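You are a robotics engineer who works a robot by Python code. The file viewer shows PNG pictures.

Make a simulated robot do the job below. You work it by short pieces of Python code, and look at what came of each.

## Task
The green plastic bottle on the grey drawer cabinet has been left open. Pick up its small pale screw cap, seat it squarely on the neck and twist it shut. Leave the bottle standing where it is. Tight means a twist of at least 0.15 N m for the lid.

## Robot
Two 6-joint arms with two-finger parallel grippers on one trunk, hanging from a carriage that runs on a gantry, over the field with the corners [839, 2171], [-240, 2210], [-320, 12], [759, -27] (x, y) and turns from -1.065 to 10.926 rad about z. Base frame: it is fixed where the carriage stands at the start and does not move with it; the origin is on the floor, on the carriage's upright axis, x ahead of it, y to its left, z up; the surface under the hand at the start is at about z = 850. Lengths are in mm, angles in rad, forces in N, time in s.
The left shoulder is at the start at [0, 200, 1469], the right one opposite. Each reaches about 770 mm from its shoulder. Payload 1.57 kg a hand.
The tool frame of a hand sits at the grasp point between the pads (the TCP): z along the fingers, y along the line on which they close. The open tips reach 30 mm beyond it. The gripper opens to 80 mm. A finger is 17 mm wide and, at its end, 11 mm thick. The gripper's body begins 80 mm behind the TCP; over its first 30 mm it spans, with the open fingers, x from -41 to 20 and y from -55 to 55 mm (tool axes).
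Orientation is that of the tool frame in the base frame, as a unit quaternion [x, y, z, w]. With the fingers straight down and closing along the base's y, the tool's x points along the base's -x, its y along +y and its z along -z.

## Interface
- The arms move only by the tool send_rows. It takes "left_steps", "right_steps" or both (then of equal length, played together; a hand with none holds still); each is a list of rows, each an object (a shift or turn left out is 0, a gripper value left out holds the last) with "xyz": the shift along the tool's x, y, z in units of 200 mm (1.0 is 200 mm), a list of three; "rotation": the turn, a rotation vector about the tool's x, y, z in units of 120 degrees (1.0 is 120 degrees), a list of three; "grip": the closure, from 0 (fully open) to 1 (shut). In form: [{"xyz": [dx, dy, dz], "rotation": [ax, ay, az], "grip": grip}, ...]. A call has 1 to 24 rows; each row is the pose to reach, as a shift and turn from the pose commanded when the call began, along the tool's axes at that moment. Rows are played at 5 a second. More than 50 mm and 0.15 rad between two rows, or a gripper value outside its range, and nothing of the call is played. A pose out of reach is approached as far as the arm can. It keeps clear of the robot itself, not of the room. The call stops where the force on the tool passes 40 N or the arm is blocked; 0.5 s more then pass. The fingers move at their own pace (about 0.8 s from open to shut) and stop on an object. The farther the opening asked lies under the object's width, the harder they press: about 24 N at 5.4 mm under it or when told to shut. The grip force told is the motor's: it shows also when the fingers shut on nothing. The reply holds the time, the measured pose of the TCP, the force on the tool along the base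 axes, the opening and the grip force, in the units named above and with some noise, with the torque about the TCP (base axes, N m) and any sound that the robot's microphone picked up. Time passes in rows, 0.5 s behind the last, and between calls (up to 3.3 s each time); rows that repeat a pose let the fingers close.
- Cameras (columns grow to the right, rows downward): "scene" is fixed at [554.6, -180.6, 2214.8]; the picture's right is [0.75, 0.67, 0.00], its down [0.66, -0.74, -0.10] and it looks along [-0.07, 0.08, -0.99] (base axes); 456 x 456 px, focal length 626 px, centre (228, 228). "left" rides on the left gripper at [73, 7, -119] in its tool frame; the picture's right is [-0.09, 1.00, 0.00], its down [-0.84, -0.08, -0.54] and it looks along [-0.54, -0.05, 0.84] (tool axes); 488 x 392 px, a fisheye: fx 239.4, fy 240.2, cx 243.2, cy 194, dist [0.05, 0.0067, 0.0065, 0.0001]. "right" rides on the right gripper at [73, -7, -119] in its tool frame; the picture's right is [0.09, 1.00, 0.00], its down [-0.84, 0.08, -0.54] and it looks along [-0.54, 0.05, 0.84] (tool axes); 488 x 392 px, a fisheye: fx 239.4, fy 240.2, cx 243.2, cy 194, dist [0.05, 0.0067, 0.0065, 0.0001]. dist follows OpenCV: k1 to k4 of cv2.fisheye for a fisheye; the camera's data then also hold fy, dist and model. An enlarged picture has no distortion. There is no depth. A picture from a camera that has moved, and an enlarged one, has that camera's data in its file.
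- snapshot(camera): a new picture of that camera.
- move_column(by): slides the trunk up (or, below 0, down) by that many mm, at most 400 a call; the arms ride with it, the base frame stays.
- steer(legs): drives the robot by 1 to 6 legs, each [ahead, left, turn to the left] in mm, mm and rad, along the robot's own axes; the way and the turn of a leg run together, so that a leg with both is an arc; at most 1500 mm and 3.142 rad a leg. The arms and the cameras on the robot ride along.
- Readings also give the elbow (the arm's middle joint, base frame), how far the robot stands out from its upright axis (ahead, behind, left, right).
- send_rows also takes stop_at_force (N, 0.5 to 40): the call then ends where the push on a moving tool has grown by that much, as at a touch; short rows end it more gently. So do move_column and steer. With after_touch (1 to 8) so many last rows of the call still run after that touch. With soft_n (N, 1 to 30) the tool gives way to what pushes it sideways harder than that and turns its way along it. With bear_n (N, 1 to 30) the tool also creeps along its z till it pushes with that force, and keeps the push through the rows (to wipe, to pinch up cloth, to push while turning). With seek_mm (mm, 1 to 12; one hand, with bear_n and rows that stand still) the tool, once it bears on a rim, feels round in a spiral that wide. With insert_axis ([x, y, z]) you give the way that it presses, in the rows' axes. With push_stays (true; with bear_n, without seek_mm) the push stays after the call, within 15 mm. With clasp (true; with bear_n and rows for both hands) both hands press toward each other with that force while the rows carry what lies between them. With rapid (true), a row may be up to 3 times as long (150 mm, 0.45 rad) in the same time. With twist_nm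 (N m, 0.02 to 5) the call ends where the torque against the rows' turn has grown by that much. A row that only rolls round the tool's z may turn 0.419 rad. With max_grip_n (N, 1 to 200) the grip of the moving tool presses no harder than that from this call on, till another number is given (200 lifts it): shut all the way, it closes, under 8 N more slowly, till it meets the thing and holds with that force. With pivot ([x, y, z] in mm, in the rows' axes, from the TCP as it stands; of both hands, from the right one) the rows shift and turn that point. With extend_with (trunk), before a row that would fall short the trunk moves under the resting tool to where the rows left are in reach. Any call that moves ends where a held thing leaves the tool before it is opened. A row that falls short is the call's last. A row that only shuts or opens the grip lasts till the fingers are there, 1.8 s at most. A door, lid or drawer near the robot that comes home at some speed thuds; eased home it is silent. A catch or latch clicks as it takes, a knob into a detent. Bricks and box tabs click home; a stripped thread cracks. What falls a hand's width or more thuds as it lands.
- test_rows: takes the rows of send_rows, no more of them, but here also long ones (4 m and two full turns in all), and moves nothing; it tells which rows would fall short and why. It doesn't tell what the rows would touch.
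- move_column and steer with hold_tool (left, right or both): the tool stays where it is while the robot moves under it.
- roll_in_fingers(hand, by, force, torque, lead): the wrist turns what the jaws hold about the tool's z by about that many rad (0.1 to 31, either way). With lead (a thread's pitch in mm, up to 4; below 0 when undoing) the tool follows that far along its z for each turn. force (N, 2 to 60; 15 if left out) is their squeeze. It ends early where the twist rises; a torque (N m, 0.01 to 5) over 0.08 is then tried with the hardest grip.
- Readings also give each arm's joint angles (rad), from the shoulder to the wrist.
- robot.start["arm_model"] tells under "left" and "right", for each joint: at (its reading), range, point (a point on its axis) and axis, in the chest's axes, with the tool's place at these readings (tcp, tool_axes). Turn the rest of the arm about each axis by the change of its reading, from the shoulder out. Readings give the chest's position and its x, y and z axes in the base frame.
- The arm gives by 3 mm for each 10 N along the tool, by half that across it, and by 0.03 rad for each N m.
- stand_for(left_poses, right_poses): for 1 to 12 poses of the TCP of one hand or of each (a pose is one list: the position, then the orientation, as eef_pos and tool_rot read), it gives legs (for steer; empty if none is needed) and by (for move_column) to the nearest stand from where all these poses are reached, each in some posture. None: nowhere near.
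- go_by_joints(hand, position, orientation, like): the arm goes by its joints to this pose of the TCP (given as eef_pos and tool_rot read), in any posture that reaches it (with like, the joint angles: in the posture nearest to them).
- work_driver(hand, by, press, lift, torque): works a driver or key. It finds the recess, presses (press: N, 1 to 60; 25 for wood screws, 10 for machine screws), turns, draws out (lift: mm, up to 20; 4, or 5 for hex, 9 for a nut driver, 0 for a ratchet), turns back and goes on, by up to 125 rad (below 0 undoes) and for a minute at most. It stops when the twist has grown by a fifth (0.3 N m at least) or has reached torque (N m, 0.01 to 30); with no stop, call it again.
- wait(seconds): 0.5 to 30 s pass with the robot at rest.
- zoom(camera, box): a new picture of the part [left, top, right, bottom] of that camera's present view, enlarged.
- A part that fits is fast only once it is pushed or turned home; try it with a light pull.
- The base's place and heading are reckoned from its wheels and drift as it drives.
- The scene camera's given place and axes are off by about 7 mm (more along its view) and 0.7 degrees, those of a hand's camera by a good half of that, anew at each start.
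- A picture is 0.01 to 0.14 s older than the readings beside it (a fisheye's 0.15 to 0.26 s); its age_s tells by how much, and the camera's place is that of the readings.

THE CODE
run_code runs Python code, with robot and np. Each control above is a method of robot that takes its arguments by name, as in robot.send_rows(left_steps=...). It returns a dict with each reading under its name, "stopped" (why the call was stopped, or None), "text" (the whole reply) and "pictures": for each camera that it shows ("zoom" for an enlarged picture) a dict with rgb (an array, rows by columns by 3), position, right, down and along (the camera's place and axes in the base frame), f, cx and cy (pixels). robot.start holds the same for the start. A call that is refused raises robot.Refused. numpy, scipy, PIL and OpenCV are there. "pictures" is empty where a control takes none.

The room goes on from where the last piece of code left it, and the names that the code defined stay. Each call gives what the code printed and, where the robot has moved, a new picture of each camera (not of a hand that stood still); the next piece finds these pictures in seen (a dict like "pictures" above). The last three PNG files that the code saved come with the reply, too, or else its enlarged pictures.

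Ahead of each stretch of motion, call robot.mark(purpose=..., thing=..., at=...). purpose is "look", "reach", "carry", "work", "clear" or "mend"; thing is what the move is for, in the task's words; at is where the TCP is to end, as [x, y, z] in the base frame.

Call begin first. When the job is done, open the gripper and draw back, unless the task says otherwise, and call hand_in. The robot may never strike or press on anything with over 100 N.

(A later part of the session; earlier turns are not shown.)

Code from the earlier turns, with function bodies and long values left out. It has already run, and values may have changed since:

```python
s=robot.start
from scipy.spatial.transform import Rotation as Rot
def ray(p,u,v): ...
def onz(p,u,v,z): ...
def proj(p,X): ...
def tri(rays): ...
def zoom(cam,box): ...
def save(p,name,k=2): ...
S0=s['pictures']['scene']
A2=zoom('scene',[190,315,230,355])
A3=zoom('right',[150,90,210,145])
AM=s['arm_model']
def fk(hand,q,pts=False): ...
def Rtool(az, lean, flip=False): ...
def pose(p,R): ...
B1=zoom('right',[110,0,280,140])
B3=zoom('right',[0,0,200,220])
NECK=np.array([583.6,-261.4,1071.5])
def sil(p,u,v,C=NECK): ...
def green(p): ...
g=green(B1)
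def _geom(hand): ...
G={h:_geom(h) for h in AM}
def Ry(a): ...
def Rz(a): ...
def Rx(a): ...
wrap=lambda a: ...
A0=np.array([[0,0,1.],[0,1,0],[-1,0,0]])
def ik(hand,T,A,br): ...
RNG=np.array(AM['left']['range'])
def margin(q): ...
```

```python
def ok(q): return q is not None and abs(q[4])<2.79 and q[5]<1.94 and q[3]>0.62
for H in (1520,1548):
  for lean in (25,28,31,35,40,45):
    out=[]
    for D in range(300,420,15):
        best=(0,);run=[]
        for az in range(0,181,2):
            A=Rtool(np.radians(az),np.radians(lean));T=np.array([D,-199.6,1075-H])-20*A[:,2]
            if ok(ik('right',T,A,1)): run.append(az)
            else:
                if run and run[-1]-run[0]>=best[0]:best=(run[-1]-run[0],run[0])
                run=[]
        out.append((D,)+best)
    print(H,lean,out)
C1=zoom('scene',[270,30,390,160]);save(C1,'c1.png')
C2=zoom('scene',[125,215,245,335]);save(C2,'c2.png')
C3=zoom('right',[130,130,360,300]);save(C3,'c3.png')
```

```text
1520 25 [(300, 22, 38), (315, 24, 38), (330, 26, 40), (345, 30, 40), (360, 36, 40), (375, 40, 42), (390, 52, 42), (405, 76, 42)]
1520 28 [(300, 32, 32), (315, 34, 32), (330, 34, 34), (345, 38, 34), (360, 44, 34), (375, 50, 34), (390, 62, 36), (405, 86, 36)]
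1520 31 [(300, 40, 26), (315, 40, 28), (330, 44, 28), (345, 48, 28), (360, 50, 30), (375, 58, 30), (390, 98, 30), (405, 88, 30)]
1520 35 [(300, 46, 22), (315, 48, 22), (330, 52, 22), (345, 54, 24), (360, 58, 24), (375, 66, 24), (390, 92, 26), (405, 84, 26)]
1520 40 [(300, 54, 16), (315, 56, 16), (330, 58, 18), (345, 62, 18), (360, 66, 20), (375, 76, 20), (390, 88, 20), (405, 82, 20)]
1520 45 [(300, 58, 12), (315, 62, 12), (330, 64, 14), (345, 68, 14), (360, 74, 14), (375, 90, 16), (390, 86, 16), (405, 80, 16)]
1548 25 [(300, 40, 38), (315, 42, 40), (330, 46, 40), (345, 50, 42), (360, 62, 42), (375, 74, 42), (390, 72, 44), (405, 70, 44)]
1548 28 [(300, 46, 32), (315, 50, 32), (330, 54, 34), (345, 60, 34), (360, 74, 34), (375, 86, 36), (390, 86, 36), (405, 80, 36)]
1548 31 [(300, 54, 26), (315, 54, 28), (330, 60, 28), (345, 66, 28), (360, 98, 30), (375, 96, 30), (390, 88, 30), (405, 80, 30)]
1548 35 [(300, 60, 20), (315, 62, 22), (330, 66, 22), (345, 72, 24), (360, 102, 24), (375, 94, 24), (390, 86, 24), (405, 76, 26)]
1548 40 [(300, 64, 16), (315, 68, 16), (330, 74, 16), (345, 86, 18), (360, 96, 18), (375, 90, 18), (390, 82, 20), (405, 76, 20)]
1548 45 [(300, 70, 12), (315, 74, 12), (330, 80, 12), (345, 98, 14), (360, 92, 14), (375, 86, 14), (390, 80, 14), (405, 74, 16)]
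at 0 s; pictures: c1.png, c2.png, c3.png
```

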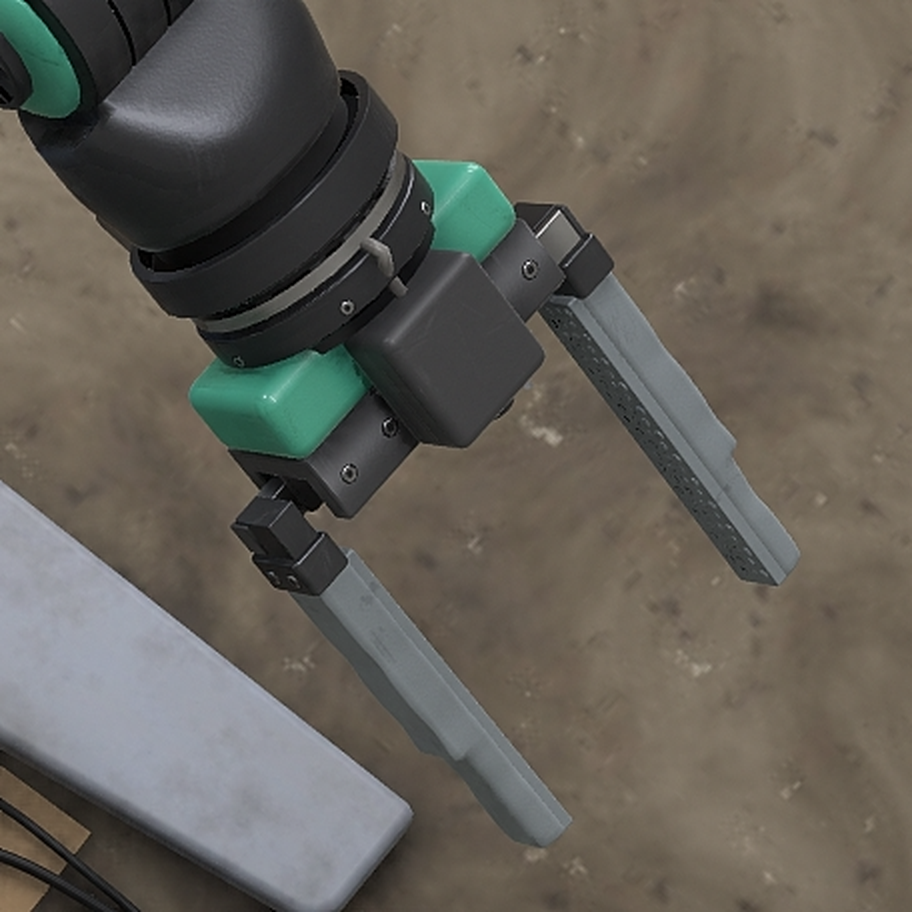

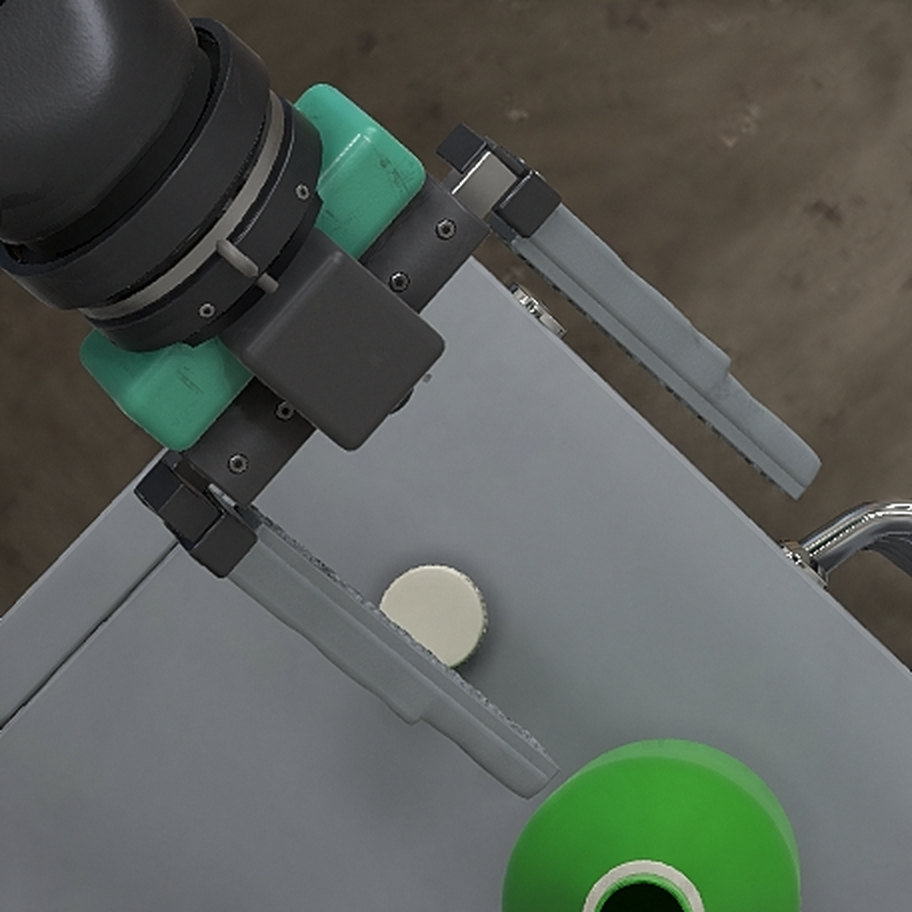

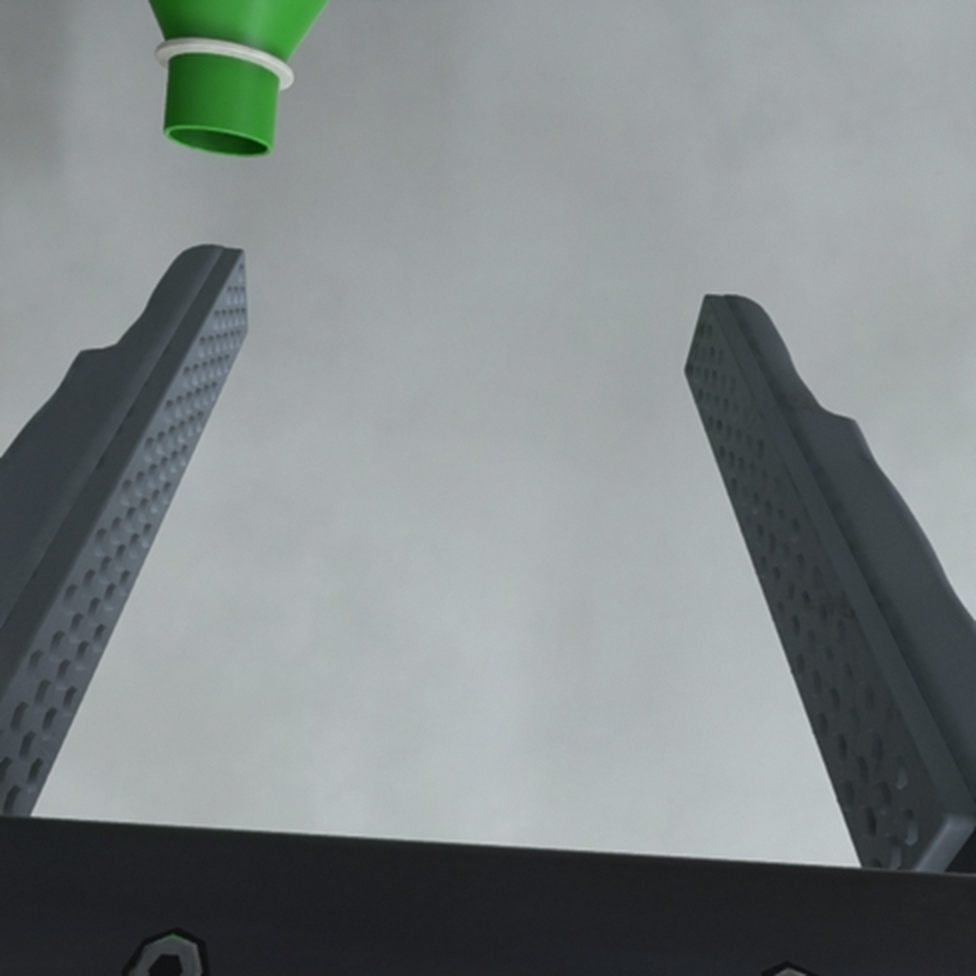

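```python
rad=np.radians
def ikw(hand,T,A,br,C,Rc): return ik(hand,Rc.T@(np.array(T)-C),Rc.T@A,br)
Cp=np.array([364,0,1548.]);Rp=Rz(-0.7)
LEAN=rad(36)
print('stroke')
for az in range(105,0,-12):
    A=Rtool(rad(az),LEAN);T=np.array([584,-260,1075])-20*A[:,2];q=ikw('right',T,A,1,Cp,Rp)
    P=fk('right',q,True)[2];print(az,q,np.round(Rp@P[3]+Cp),np.round(Rp@P[5]+Cp),np.round(T+A@[73,-7,-119]))
print('pick')
for az in (0,10,20):
  for p in ([487,-252,865],[470,-256,930],[450,-260,1070],[487,-252,1110]):
    A=Rtool(rad(az),LEAN);T=np.array(p)-20*A[:,2];print(az,p,ikw('right',T,A,1,Cp,Rp))
print('hold')
for az,lean in ((-92,60),(-97,58),(-88,62)):
  for back in (0,90):
    A=Rtool(rad(az),rad(lean));T=np.array([584,-260,960])-(12+back)*A[:,2];print(az,lean,back,ikw('left',T,A,-1,Cp,Rp))
A=Rtool(rad(8),LEAN);T=np.array([450,-260,1070])-20*A[:,2];qready=ikw('right',T,A,1,Cp,Rp)
q0=np.array(s['right_joint angles'])
for t in np.linspace(0,1,11):
    T,A,P=fk('right',q0+(qready-q0)*t,True);c=np.array([0,0,1548]);print(round(t,1),np.round(T+c+30*A[:,2]),np.round(T+c+A@[73,-7,-119]),np.round(P[3]+c))
print('wall',onz(S0,297,456,0),onz(S0,456,277,0))
```

```text
stroke
105 [-0.132  0.767  0.     0.602 -2.718  1.836  0.755] [ 433. -279. 1353.] [ 621. -399. 1273.] [ 627. -394. 1145.]
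93 [-0.086  0.62   0.     0.89  -2.634  1.889  0.972] [ 402. -270. 1321.] [ 592. -404. 1273.] [ 598. -400. 1145.]
81 [-0.047  0.5    0.     1.107 -2.567  1.885  1.178] [ 374. -259. 1298.] [ 561. -402. 1273.] [ 569. -400. 1145.]
69 [-0.017  0.388  0.     1.294 -2.522  1.846  1.377] [ 348. -245. 1280.] [ 532. -394. 1273.] [ 540. -394. 1145.]
57 [ 0.001  0.282  0.     1.459 -2.503  1.782  1.571] [ 324. -228. 1266.] [ 506. -381. 1273.] [ 513. -382. 1145.]
45 [ 0.003  0.179  0.     1.607 -2.51   1.696  1.763] [ 302. -209. 1256.] [ 482. -362. 1273.] [ 489. -364. 1145.]
33 [-0.016  0.081  0.     1.734 -2.547  1.592  1.963] [ 280. -189. 1249.] [ 463. -338. 1273.] [ 470. -343. 1145.]
21 [-0.061 -0.008  0.     1.84  -2.62   1.475  2.181] [ 260. -171. 1245.] [ 450. -312. 1273.] [ 455. -317. 1145.]
9 [-0.138 -0.083  0.     1.921 -2.734  1.356  2.434] [ 242. -157. 1243.] [ 442. -283. 1273.] [ 446. -289. 1145.]
pick
0 [487, -252, 865] [ 0.046 -0.137  0.     0.987 -2.252  0.539  1.686]
0 [470, -256, 930] [ 0.151 -0.329  0.     1.499 -2.502  0.834  1.933]
0 [450, -260, 1070] [ 0.289 -0.475  0.     2.208 -2.618  1.381  2.145]
0 [487, -252, 1110] [ 0.046 -0.393  0.     2.329 -2.729  1.457  2.45 ]
10 [487, -252, 865] [ 0.148 -0.073  0.     0.923 -2.251  0.701  1.46 ]
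10 [470, -256, 930] [ 0.245 -0.266  0.     1.454 -2.462  1.001  1.699]
10 [450, -260, 1070] [ 0.368 -0.396  0.     2.161 -2.551  1.541  1.949]
10 [487, -252, 1110] [ 0.148 -0.323  0.     2.282 -2.616  1.594  2.231]
20 [487, -252, 865] [ 0.207  0.01   0.     0.827 -2.279  0.827  1.285]
20 [470, -256, 930] [ 0.294 -0.192  0.     1.393 -2.46   1.142  1.524]
20 [450, -260, 1070] [ 0.402 -0.312  0.     2.103 -2.514  1.679  1.796]
20 [487, -252, 1110] [ 0.207 -0.243  0.     2.22  -2.54   1.724  2.058]
hold
-92 60 0 [-0.427  0.109  0.     0.792  1.781 -0.42  -2.054]
-92 60 90 [-0.207 -0.238  0.     1.409  1.222 -0.634 -1.544]
-97 58 0 [-0.373  0.134  0.     0.799  1.54  -0.516 -1.897]
-97 58 90 [-0.132 -0.189  0.     1.415  1.119 -0.797 -1.518]
-88 62 0 [-0.479  0.102  0.     0.757  2.111 -0.368 -2.315]
-88 62 90 [-0.291 -0.268  0.     1.382  1.379 -0.485 -1.632]
0.0 [ 545. -200. 1183.] [ 380. -207. 1201.] [ 100. -200. 1260.]
0.1 [ 549. -261. 1229.] [ 386. -238. 1207.] [  82. -203. 1254.]
0.2 [ 538. -294. 1285.] [ 388. -262. 1221.] [  63. -204. 1250.]
0.3 [ 518. -294. 1335.] [ 384. -275. 1239.] [  43. -204. 1246.]
0.4 [ 496. -264. 1366.] [ 375. -274. 1253.] [  24. -203. 1244.]
0.5 [ 473. -217. 1368.] [ 361. -263. 1255.] [   5. -200. 1243.]
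0.6 [ 450. -167. 1337.] [ 341. -247. 1241.] [ -14. -197. 1244.]
0.7 [ 420. -128. 1278.] [ 311. -235. 1214.] [ -33. -191. 1245.]
0.8 [ 377. -110. 1202.] [ 268. -233. 1180.] [ -51. -185. 1248.]
0.9 [ 317. -115. 1124.] [ 212. -240. 1152.] [ -68. -177. 1252.]
1.0 [ 237. -139. 1062.] [ 144. -253. 1139.] [ -85. -168. 1257.]
wall [1103.727 -441.171    0.   ] [1120.148  393.057    0.   ]
at 0 s; pictures: none, as the robot has not moved
```

```python
def Q(R): return list(map(float,Rot.from_matrix(R).as_quat()))
def show(r):
    global last
    last=r;print(r['text'])
Tr,Ar=fk('right',qready)
robot.mark(purpose='reach',thing='small pale screw cap',at=[438,-262,1086])
r=robot.move_column(by=79);show(r)
C=np.array(r['chest position']);Rc=np.array(r['chest axes']).T
r=robot.go_by_joints(hand='right',position=list(map(float,C+Rc@Tr)),orientation=Q(Rc@Ar),like=list(map(float,qready)));show(r)
```

```text
time: 1.4
left_eef_pos: [519.7, 198.7, 1197.7]
left_tool_rot: [0.0, 0.877, 0.0, 0.48]
left_ft_force: [0.5, 1.0, -0.6]
left_wrist_torque: [-0.01, -0.03, -0.02]
left_gripper_width: 79.9
left_grasp_force: 0.0
left_joint angles: [0.0, 0.223, 0.0, 1.735, 0.0, -0.956, 0.0]
left_elbow: [102.2, 201.0, 1260.4]
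right_eef_pos: [518.6, -200.8, 1197.9]
right_tool_rot: [-0.001, 0.876, 0.001, 0.482]
right_ft_force: [0.6, 0.1, 0.1]
right_wrist_torque: [-0.01, -0.02, -0.02]
right_gripper_width: 80.0
right_grasp_force: 0.1
right_joint angles: [0.0, 0.223, 0.0, 1.738, 0.0, -0.958, 0.0]
right_elbow: [101.0, -200.4, 1260.5]
trunk travel left (down, up): [-628.0, 8.0]
robot x, y, heading: [2.1, -2.1, 0.004]
stands out: [550.0, 94.0, 263.0, 263.0]
chest position: [-0.4, -0.2, 1548.8]
chest axes: [[1.0, 0.0, 0.0], [0.0, 1.0, 0.0], [0.0, 0.0, 1.0]]
time: 5.0
left_eef_pos: [518.5, 199.0, 1198.4]
left_tool_rot: [0.0, 0.877, 0.0, 0.48]
left_ft_force: [0.0, 0.8, 0.3]
left_wrist_torque: [0.0, 0.0, -0.03]
left_gripper_width: 79.9
left_grasp_force: 0.0
left_joint angles: [0.0, 0.223, 0.0, 1.738, 0.0, -0.96, 0.0]
left_elbow: [100.2, 197.0, 1260.5]
right_eef_pos: [224.9, -152.4, 1087.3]
right_tool_rot: [-0.386, 0.869, 0.127, 0.283]
right_ft_force: [-0.4, 0.3, 0.4]
right_wrist_torque: [0.0, 0.02, -0.01]
right_gripper_width: 80.0
right_grasp_force: 0.0
right_joint angles: [0.36, -0.415, 0.0, 2.175, -2.56, 1.511, 1.986]
right_elbow: [-87.0, -167.6, 1258.9]
trunk travel left (down, up): [-628.0, 8.0]
robot x, y, heading: [2.1, -2.1, 0.004]
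stands out: [550.0, 149.0, 263.0, 307.0]
chest position: [-0.4, -0.2, 1548.6]
chest axes: [[1.0, 0.0, 0.0], [0.0, 1.0, 0.0], [0.0, 0.0, 1.0]]
at 5 s; pictures: scene, right, left
```

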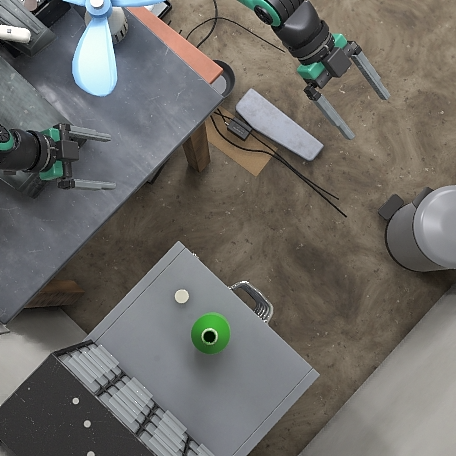

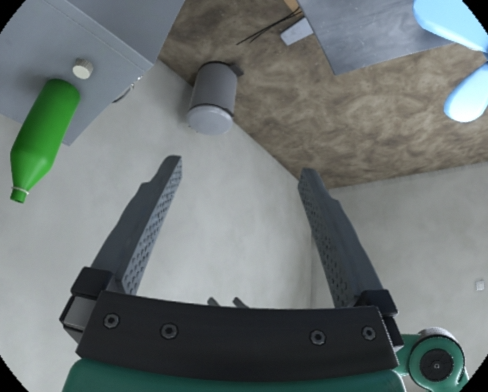

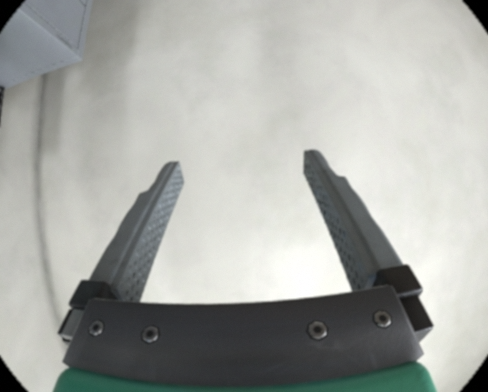

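```python
SC0=zoom('scene',[160,280,240,360]); SN0=zoom('scene',[190,315,230,355])
RC0=zoom('right',[60,45,110,95]); RN0=zoom('right',[0,170,50,220])
save(SC0,'a1.png');save(RC0,'a2.png')
th=-0.7;d=Rz(-th/2)@np.array([364,2,0])/(np.sin(th/2)/(th/2));print(d)
robot.mark(purpose='reach',thing='small pale screw cap',at=[438,-262,1086])
r=robot.steer(legs=[[float(d[0]),float(d[1]),th]]);show(r)
```

```text
[348.314 129.318   0.   ]
time: 7.5
left_eef_pos: [872.7, -185.3, 1198.4]
left_tool_rot: [0.309, 0.821, -0.169, 0.45]
left_ft_force: [-0.1, 0.3, -0.3]
left_wrist_torque: [0.03, 0.0, 0.0]
left_gripper_width: 79.9
left_grasp_force: 0.0
left_joint angles: [0.0, 0.223, 0.0, 1.738, 0.0, -0.96, 0.0]
left_elbow: [558.6, 91.9, 1262.5]
right_eef_pos: [419.8, -256.0, 1086.3]
right_tool_rot: [-0.054, 0.949, 0.019, 0.309]
right_ft_force: [0.4, -0.2, -0.1]
right_wrist_torque: [-0.02, 0.01, 0.01]
right_gripper_width: 80.0
right_grasp_force: 0.0
right_joint angles: [0.36, -0.414, 0.0, 2.175, -2.56, 1.511, 1.986]
right_elbow: [175.7, -62.3, 1254.7]
trunk travel left (down, up): [-628.0, 8.0]
robot x, y, heading: [350.9, 7.8, -0.72]
stands out: [549.0, 149.0, 263.0, 307.0]
chest position: [350.9, 8.1, 1547.2]
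chest axes: [[0.751, -0.6603, -0.0001], [0.6603, 0.751, -0.0001], [0.0001, 0.0, 1.0]]
at 7 s; pictures: scene, right, left, a1.png, a2.png
```

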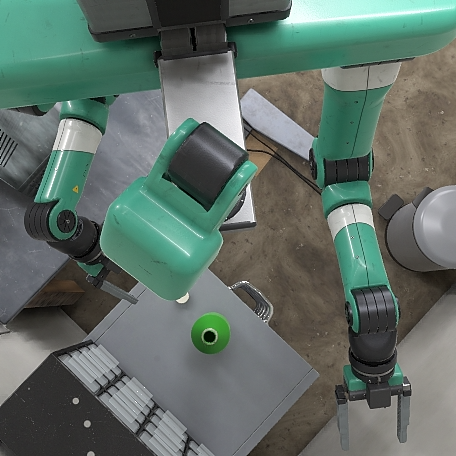

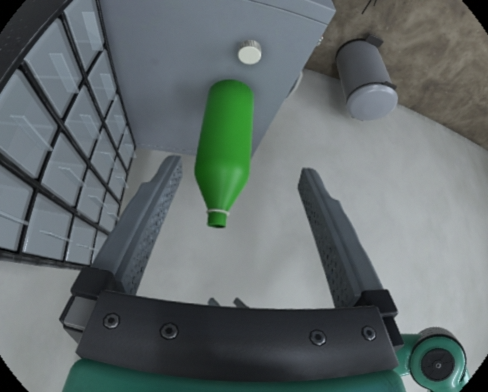

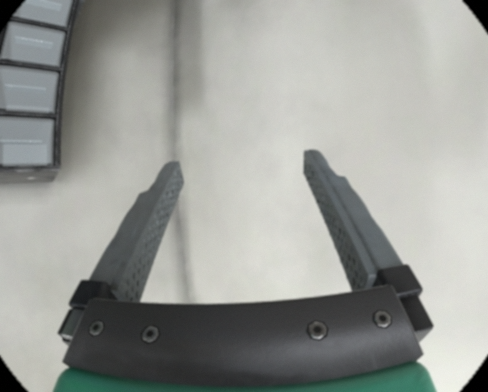

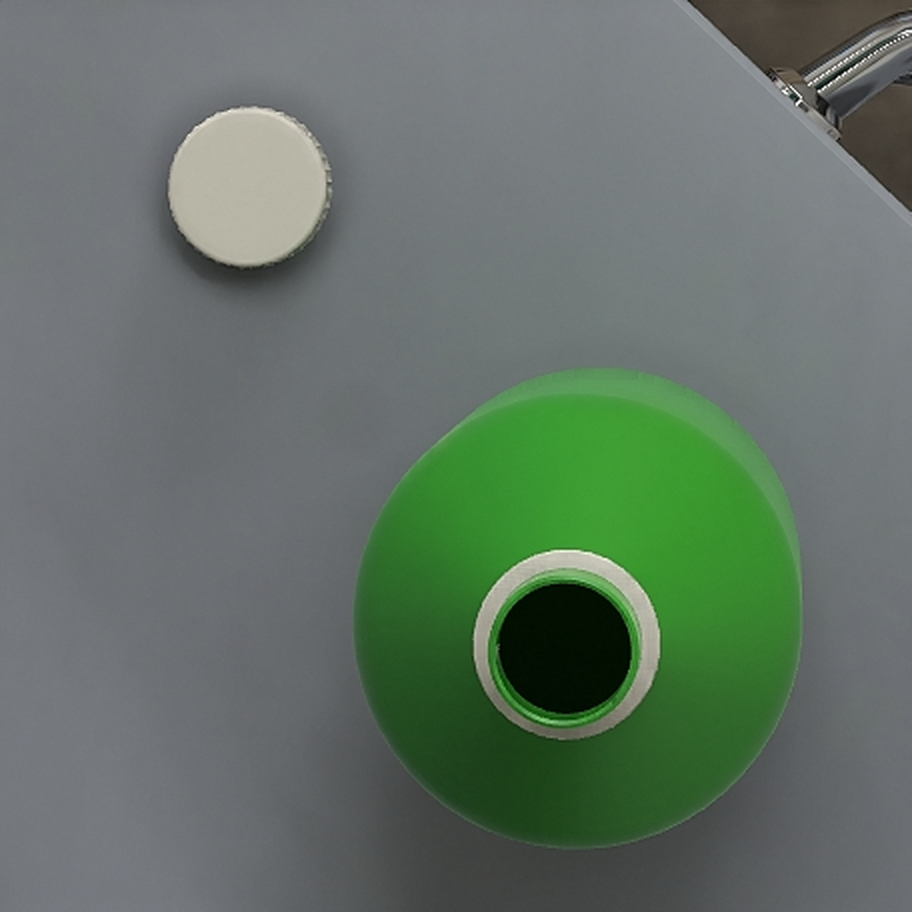

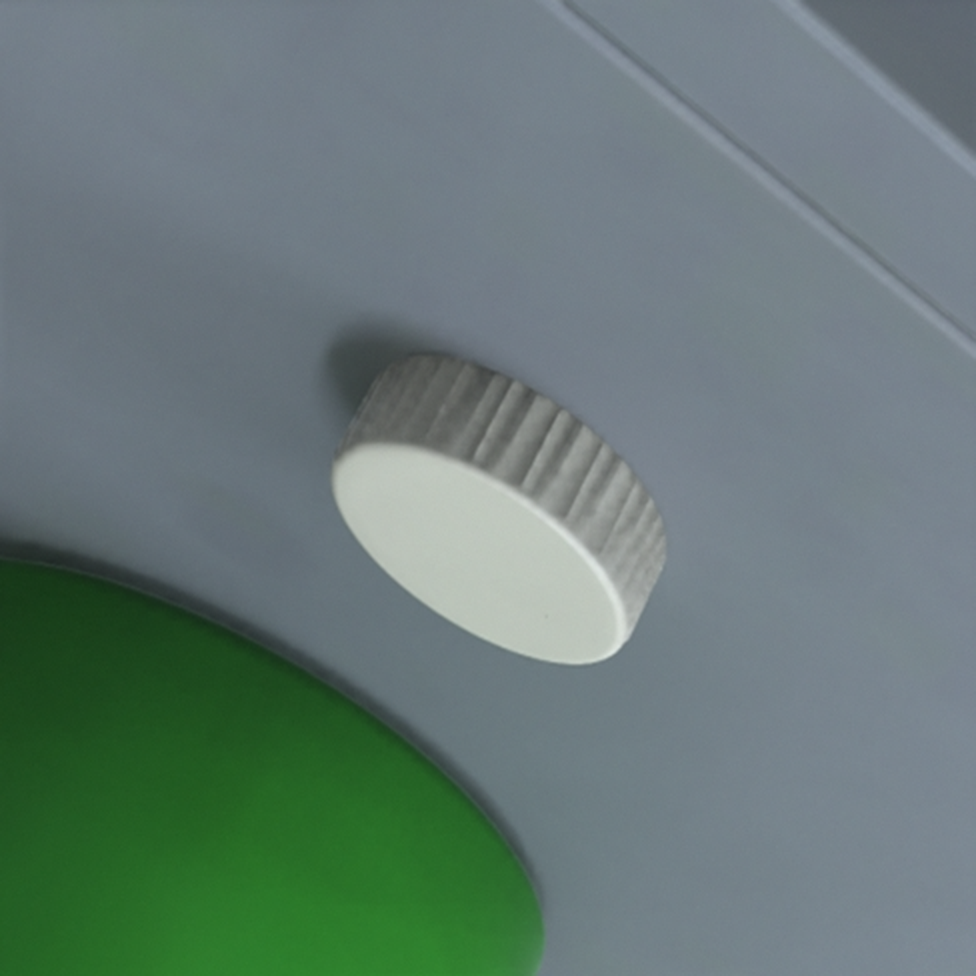

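```python
def toolcam(p,T,A):
    q=dict(p)
    q['position']=A.T@(np.array(p['position'])-T)
    for k in('right','down','along'):q[k]=A.T@np.array(p[k])
    return q
def state(r,h): return np.array(r[h+'_eef_pos']),Rot.from_quat(r[h+'_tool_rot']).as_matrix()
rr=robot.zoom(camera='right',box=[225,27,275,77]);print(rr['text']);RC1=rr['pictures']['zoom']
RN1=zoom('right',[192,190,242,240]);RB1=zoom('right',[150,70,310,230])
print(RC1['position'],RN1['position'],RB1['position'])
save(RC1,'a1.png');save(RN1,'a2.png');save(RB1,'a3.png')
T,A=state(s,'right')
print(2*proj(C3,[T+A@[x,y,30] for y in(-40,40) for x in (8.5,-8.5)]))
print(toolcam(C3,T,A)['position'],toolcam(RC1,*state(last,'right'))['position'])
```

```text
7.07 times; it has an f, cx and cy of its own
[ 291.9 -276.7 1140.4] [ 291.9 -276.7 1140.4] [ 291.9 -276.7 1140.4]
[[266.073 233.855]
 [269.558 318.207]
 [708.432 271.437]
 [688.262 351.998]]
[  73.7     -7.319 -118.946] [  72.734   -5.799 -119.958]
at 7 s; pictures: a1.png, a2.png, a3.png
```

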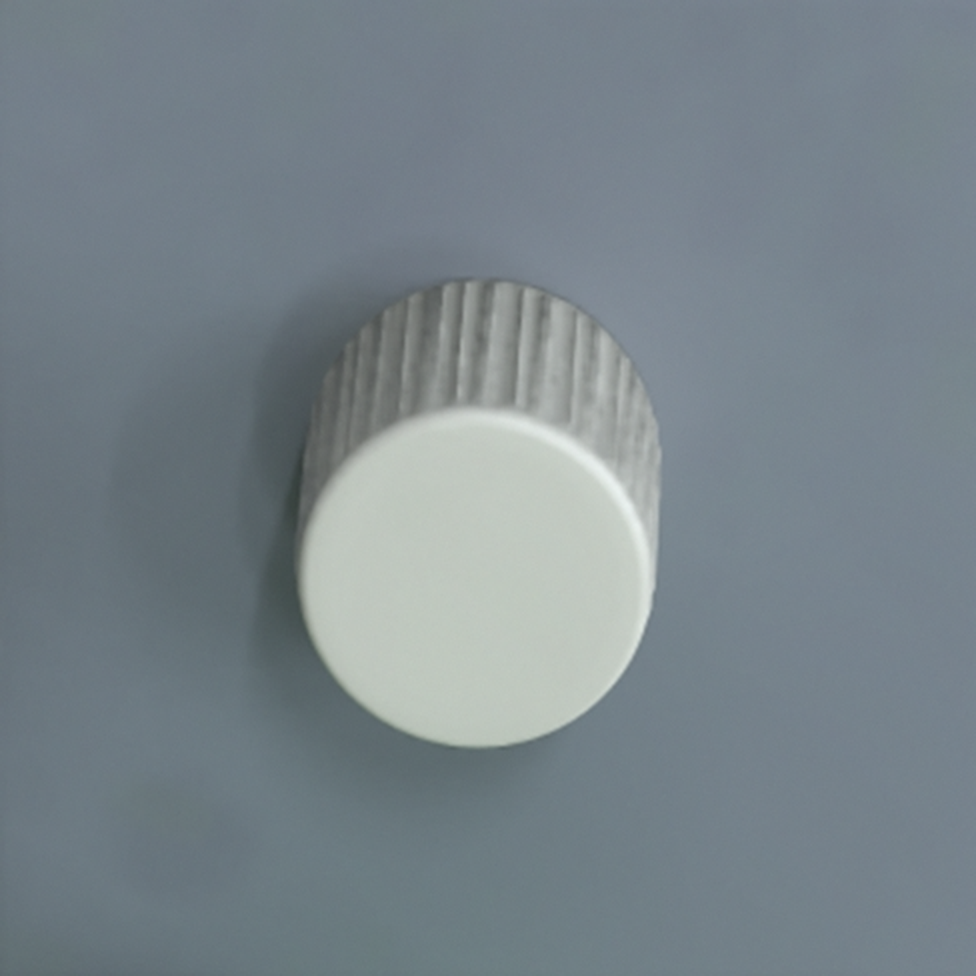

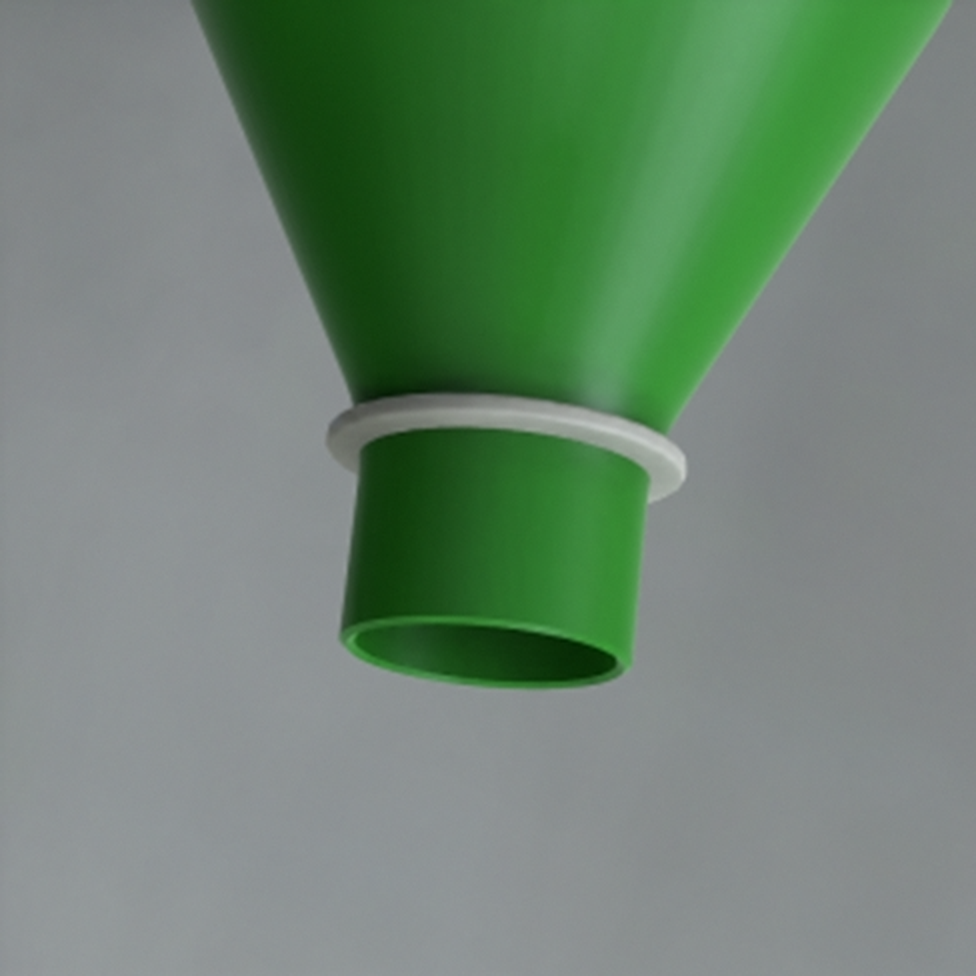

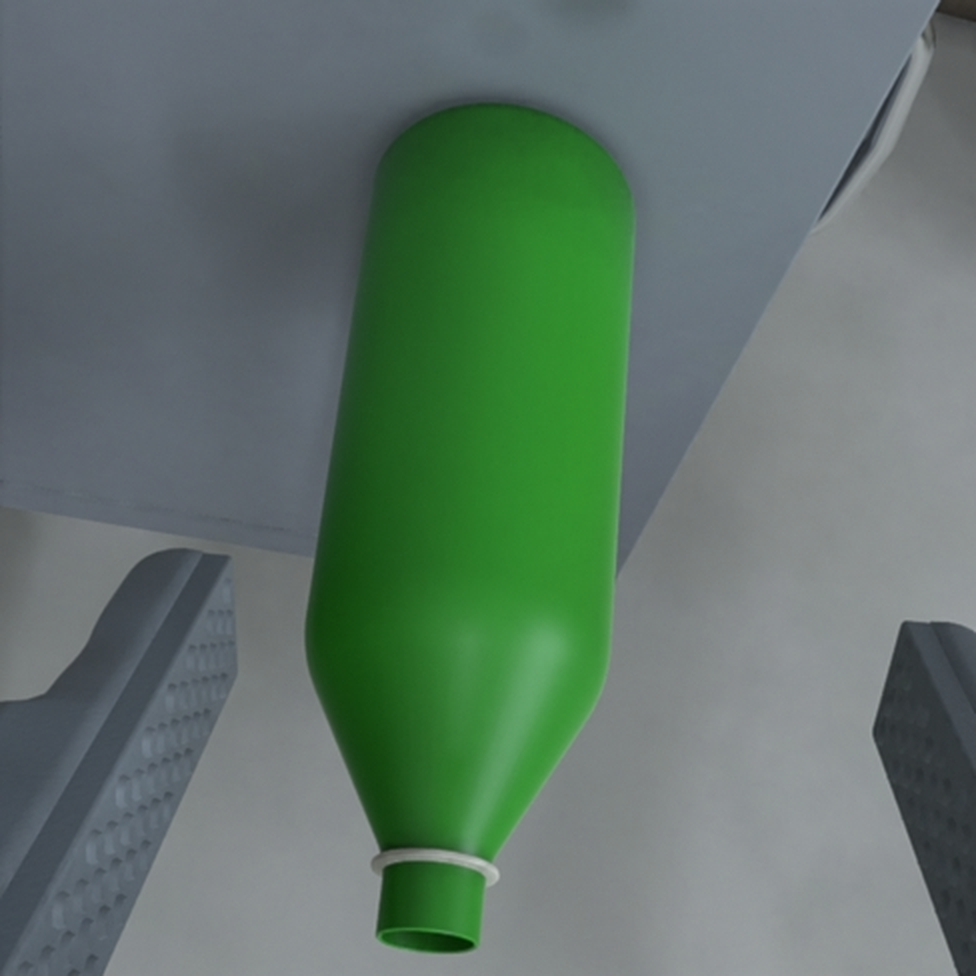

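```python
def bysize(p,a,b,D):
    o,d1=ray(p,*a);o,d2=ray(p,*b);ang=np.arccos(d1@d2);d=(d1+d2)/np.linalg.norm(d1+d2);return o+d*D/2/np.sin(ang/2)
print('ring dia scene',np.linalg.norm(onz(A2,262/2,490/2,1054)-onz(A2,637/2,490/2,1054)),'neck',np.linalg.norm(onz(A2,293/2,503/2,1071)-onz(A2,596/2,503/2,1071)),'cap',np.linalg.norm(onz(SC0,168/2,188/2,866)-onz(SC0,328/2,188/2,866)))
print('ring start view',bysize(A3,(229/2,356/2),(753/2,455/2),30.5))
print('ring now',bysize(RN1,(326/2,436/2),(687/2,471/2),30.5),'neck',bysize(RN1,(339/2,636/2),(634/2,664/2),24.3))
print('cap top',onz(RC1,475/2,577/2,867),bysize(RC1,(296/2,566/2),(655/2,586/2),29.4),'near bottom',onz(RC1,486/2,278/2,850))
print('scene cap',onz(SC0,248/2,187/2,867),tri([ray(SC0,248/2,187/2),ray(RC0,479/2,553/2)]))
FRL=zoom('right',[70,140,230,300]);FRR=zoom('right',[260,150,420,310]);FRB=zoom('right',[50,140,420,390])
FLL=zoom('left',[70,145,230,305]);FLR=zoom('left',[260,135,420,295]);FLB=zoom('left',[50,140,440,390])
save(FRL,'a1.png');save(FRR,'a2.png');save(FRB,'a3.png')
```

```text
ring dia scene 30.103500790995255 neck 23.9652247988981 cap 30.040660336491744
ring start view [ 586.989 -259.95  1053.514]
ring now [ 589.742 -258.251 1053.851] neck [ 588.142 -258.464 1071.207]
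cap top [ 489.402 -245.506  867.   ] [ 483.817 -246.349  874.602] near bottom [ 476.392 -248.178  850.   ]
scene cap [ 487.337 -253.781  867.   ] (array([ 487.253, -253.845,  865.351]), [np.float64(0.025735708770176804), np.float64(0.025735708770198824)])
at 7 s; pictures: a1.png, a2.png, a3.png
```

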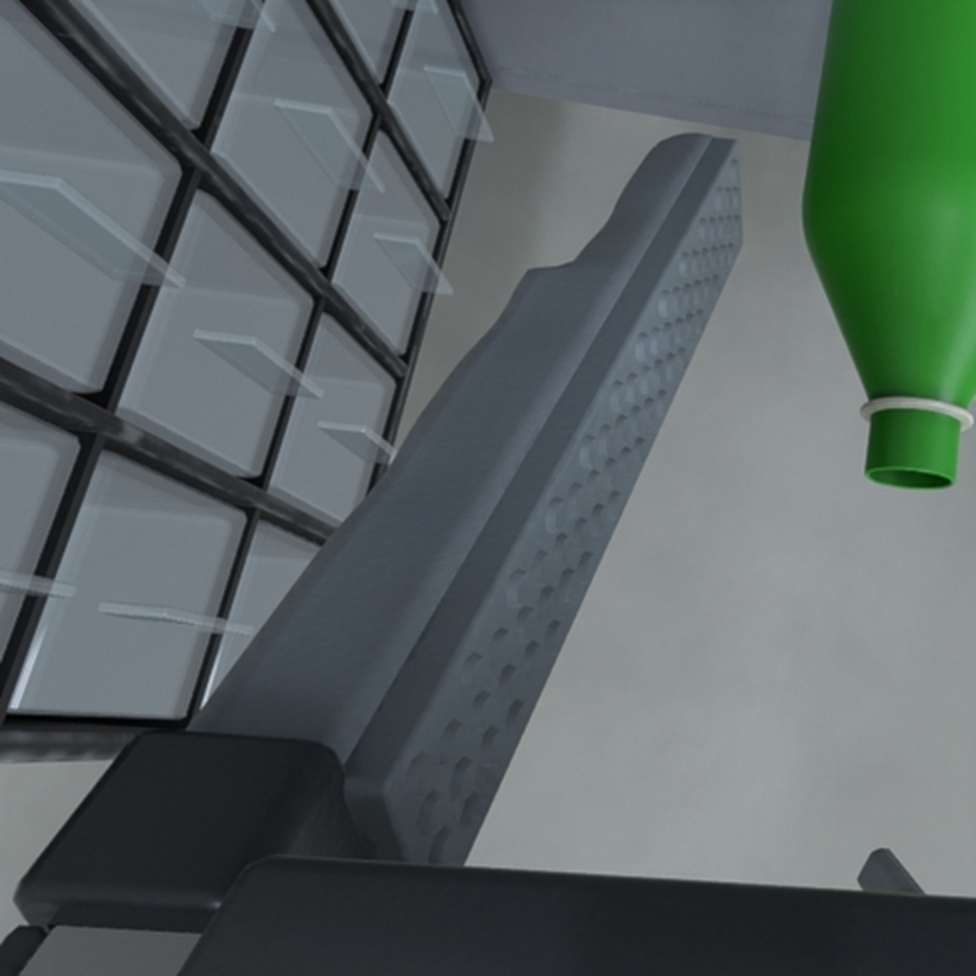

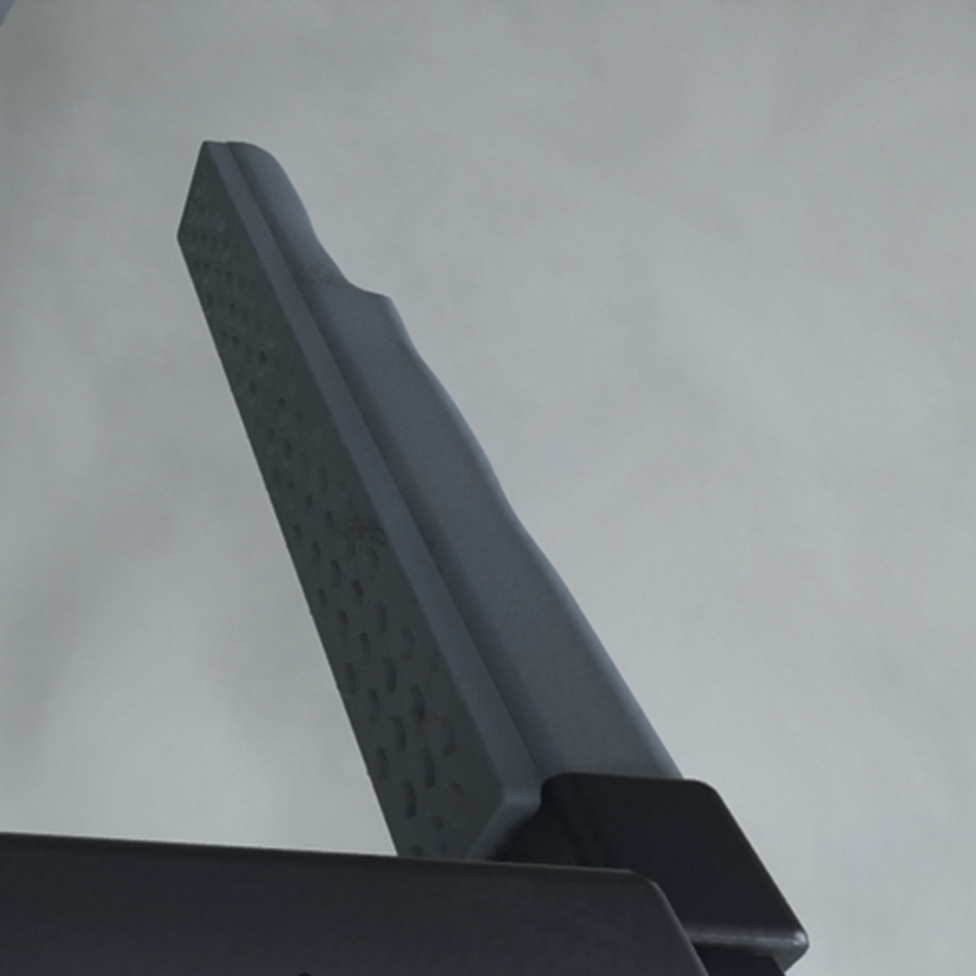

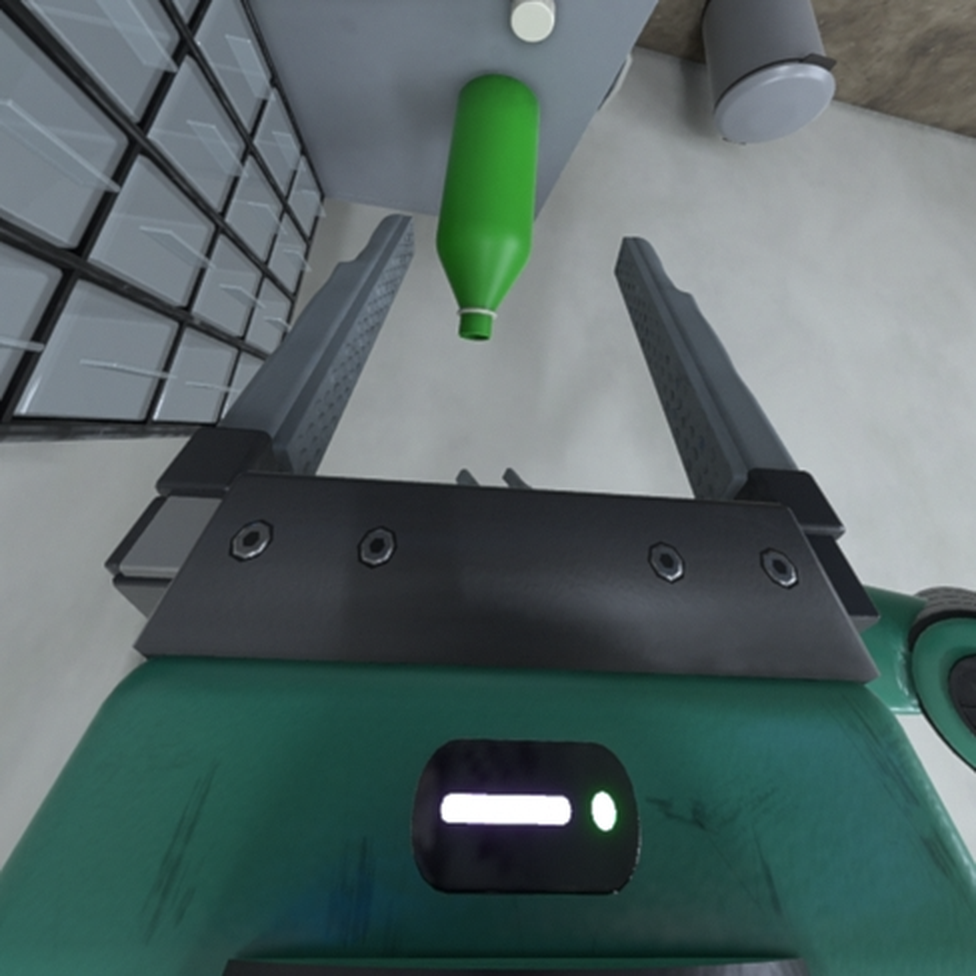

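```python
save(FLL,'b1.png');save(FLR,'b2.png');save(FLB,'b3.png')
```

```text
at 7 s; pictures: b1.png, b2.png, b3.png
```

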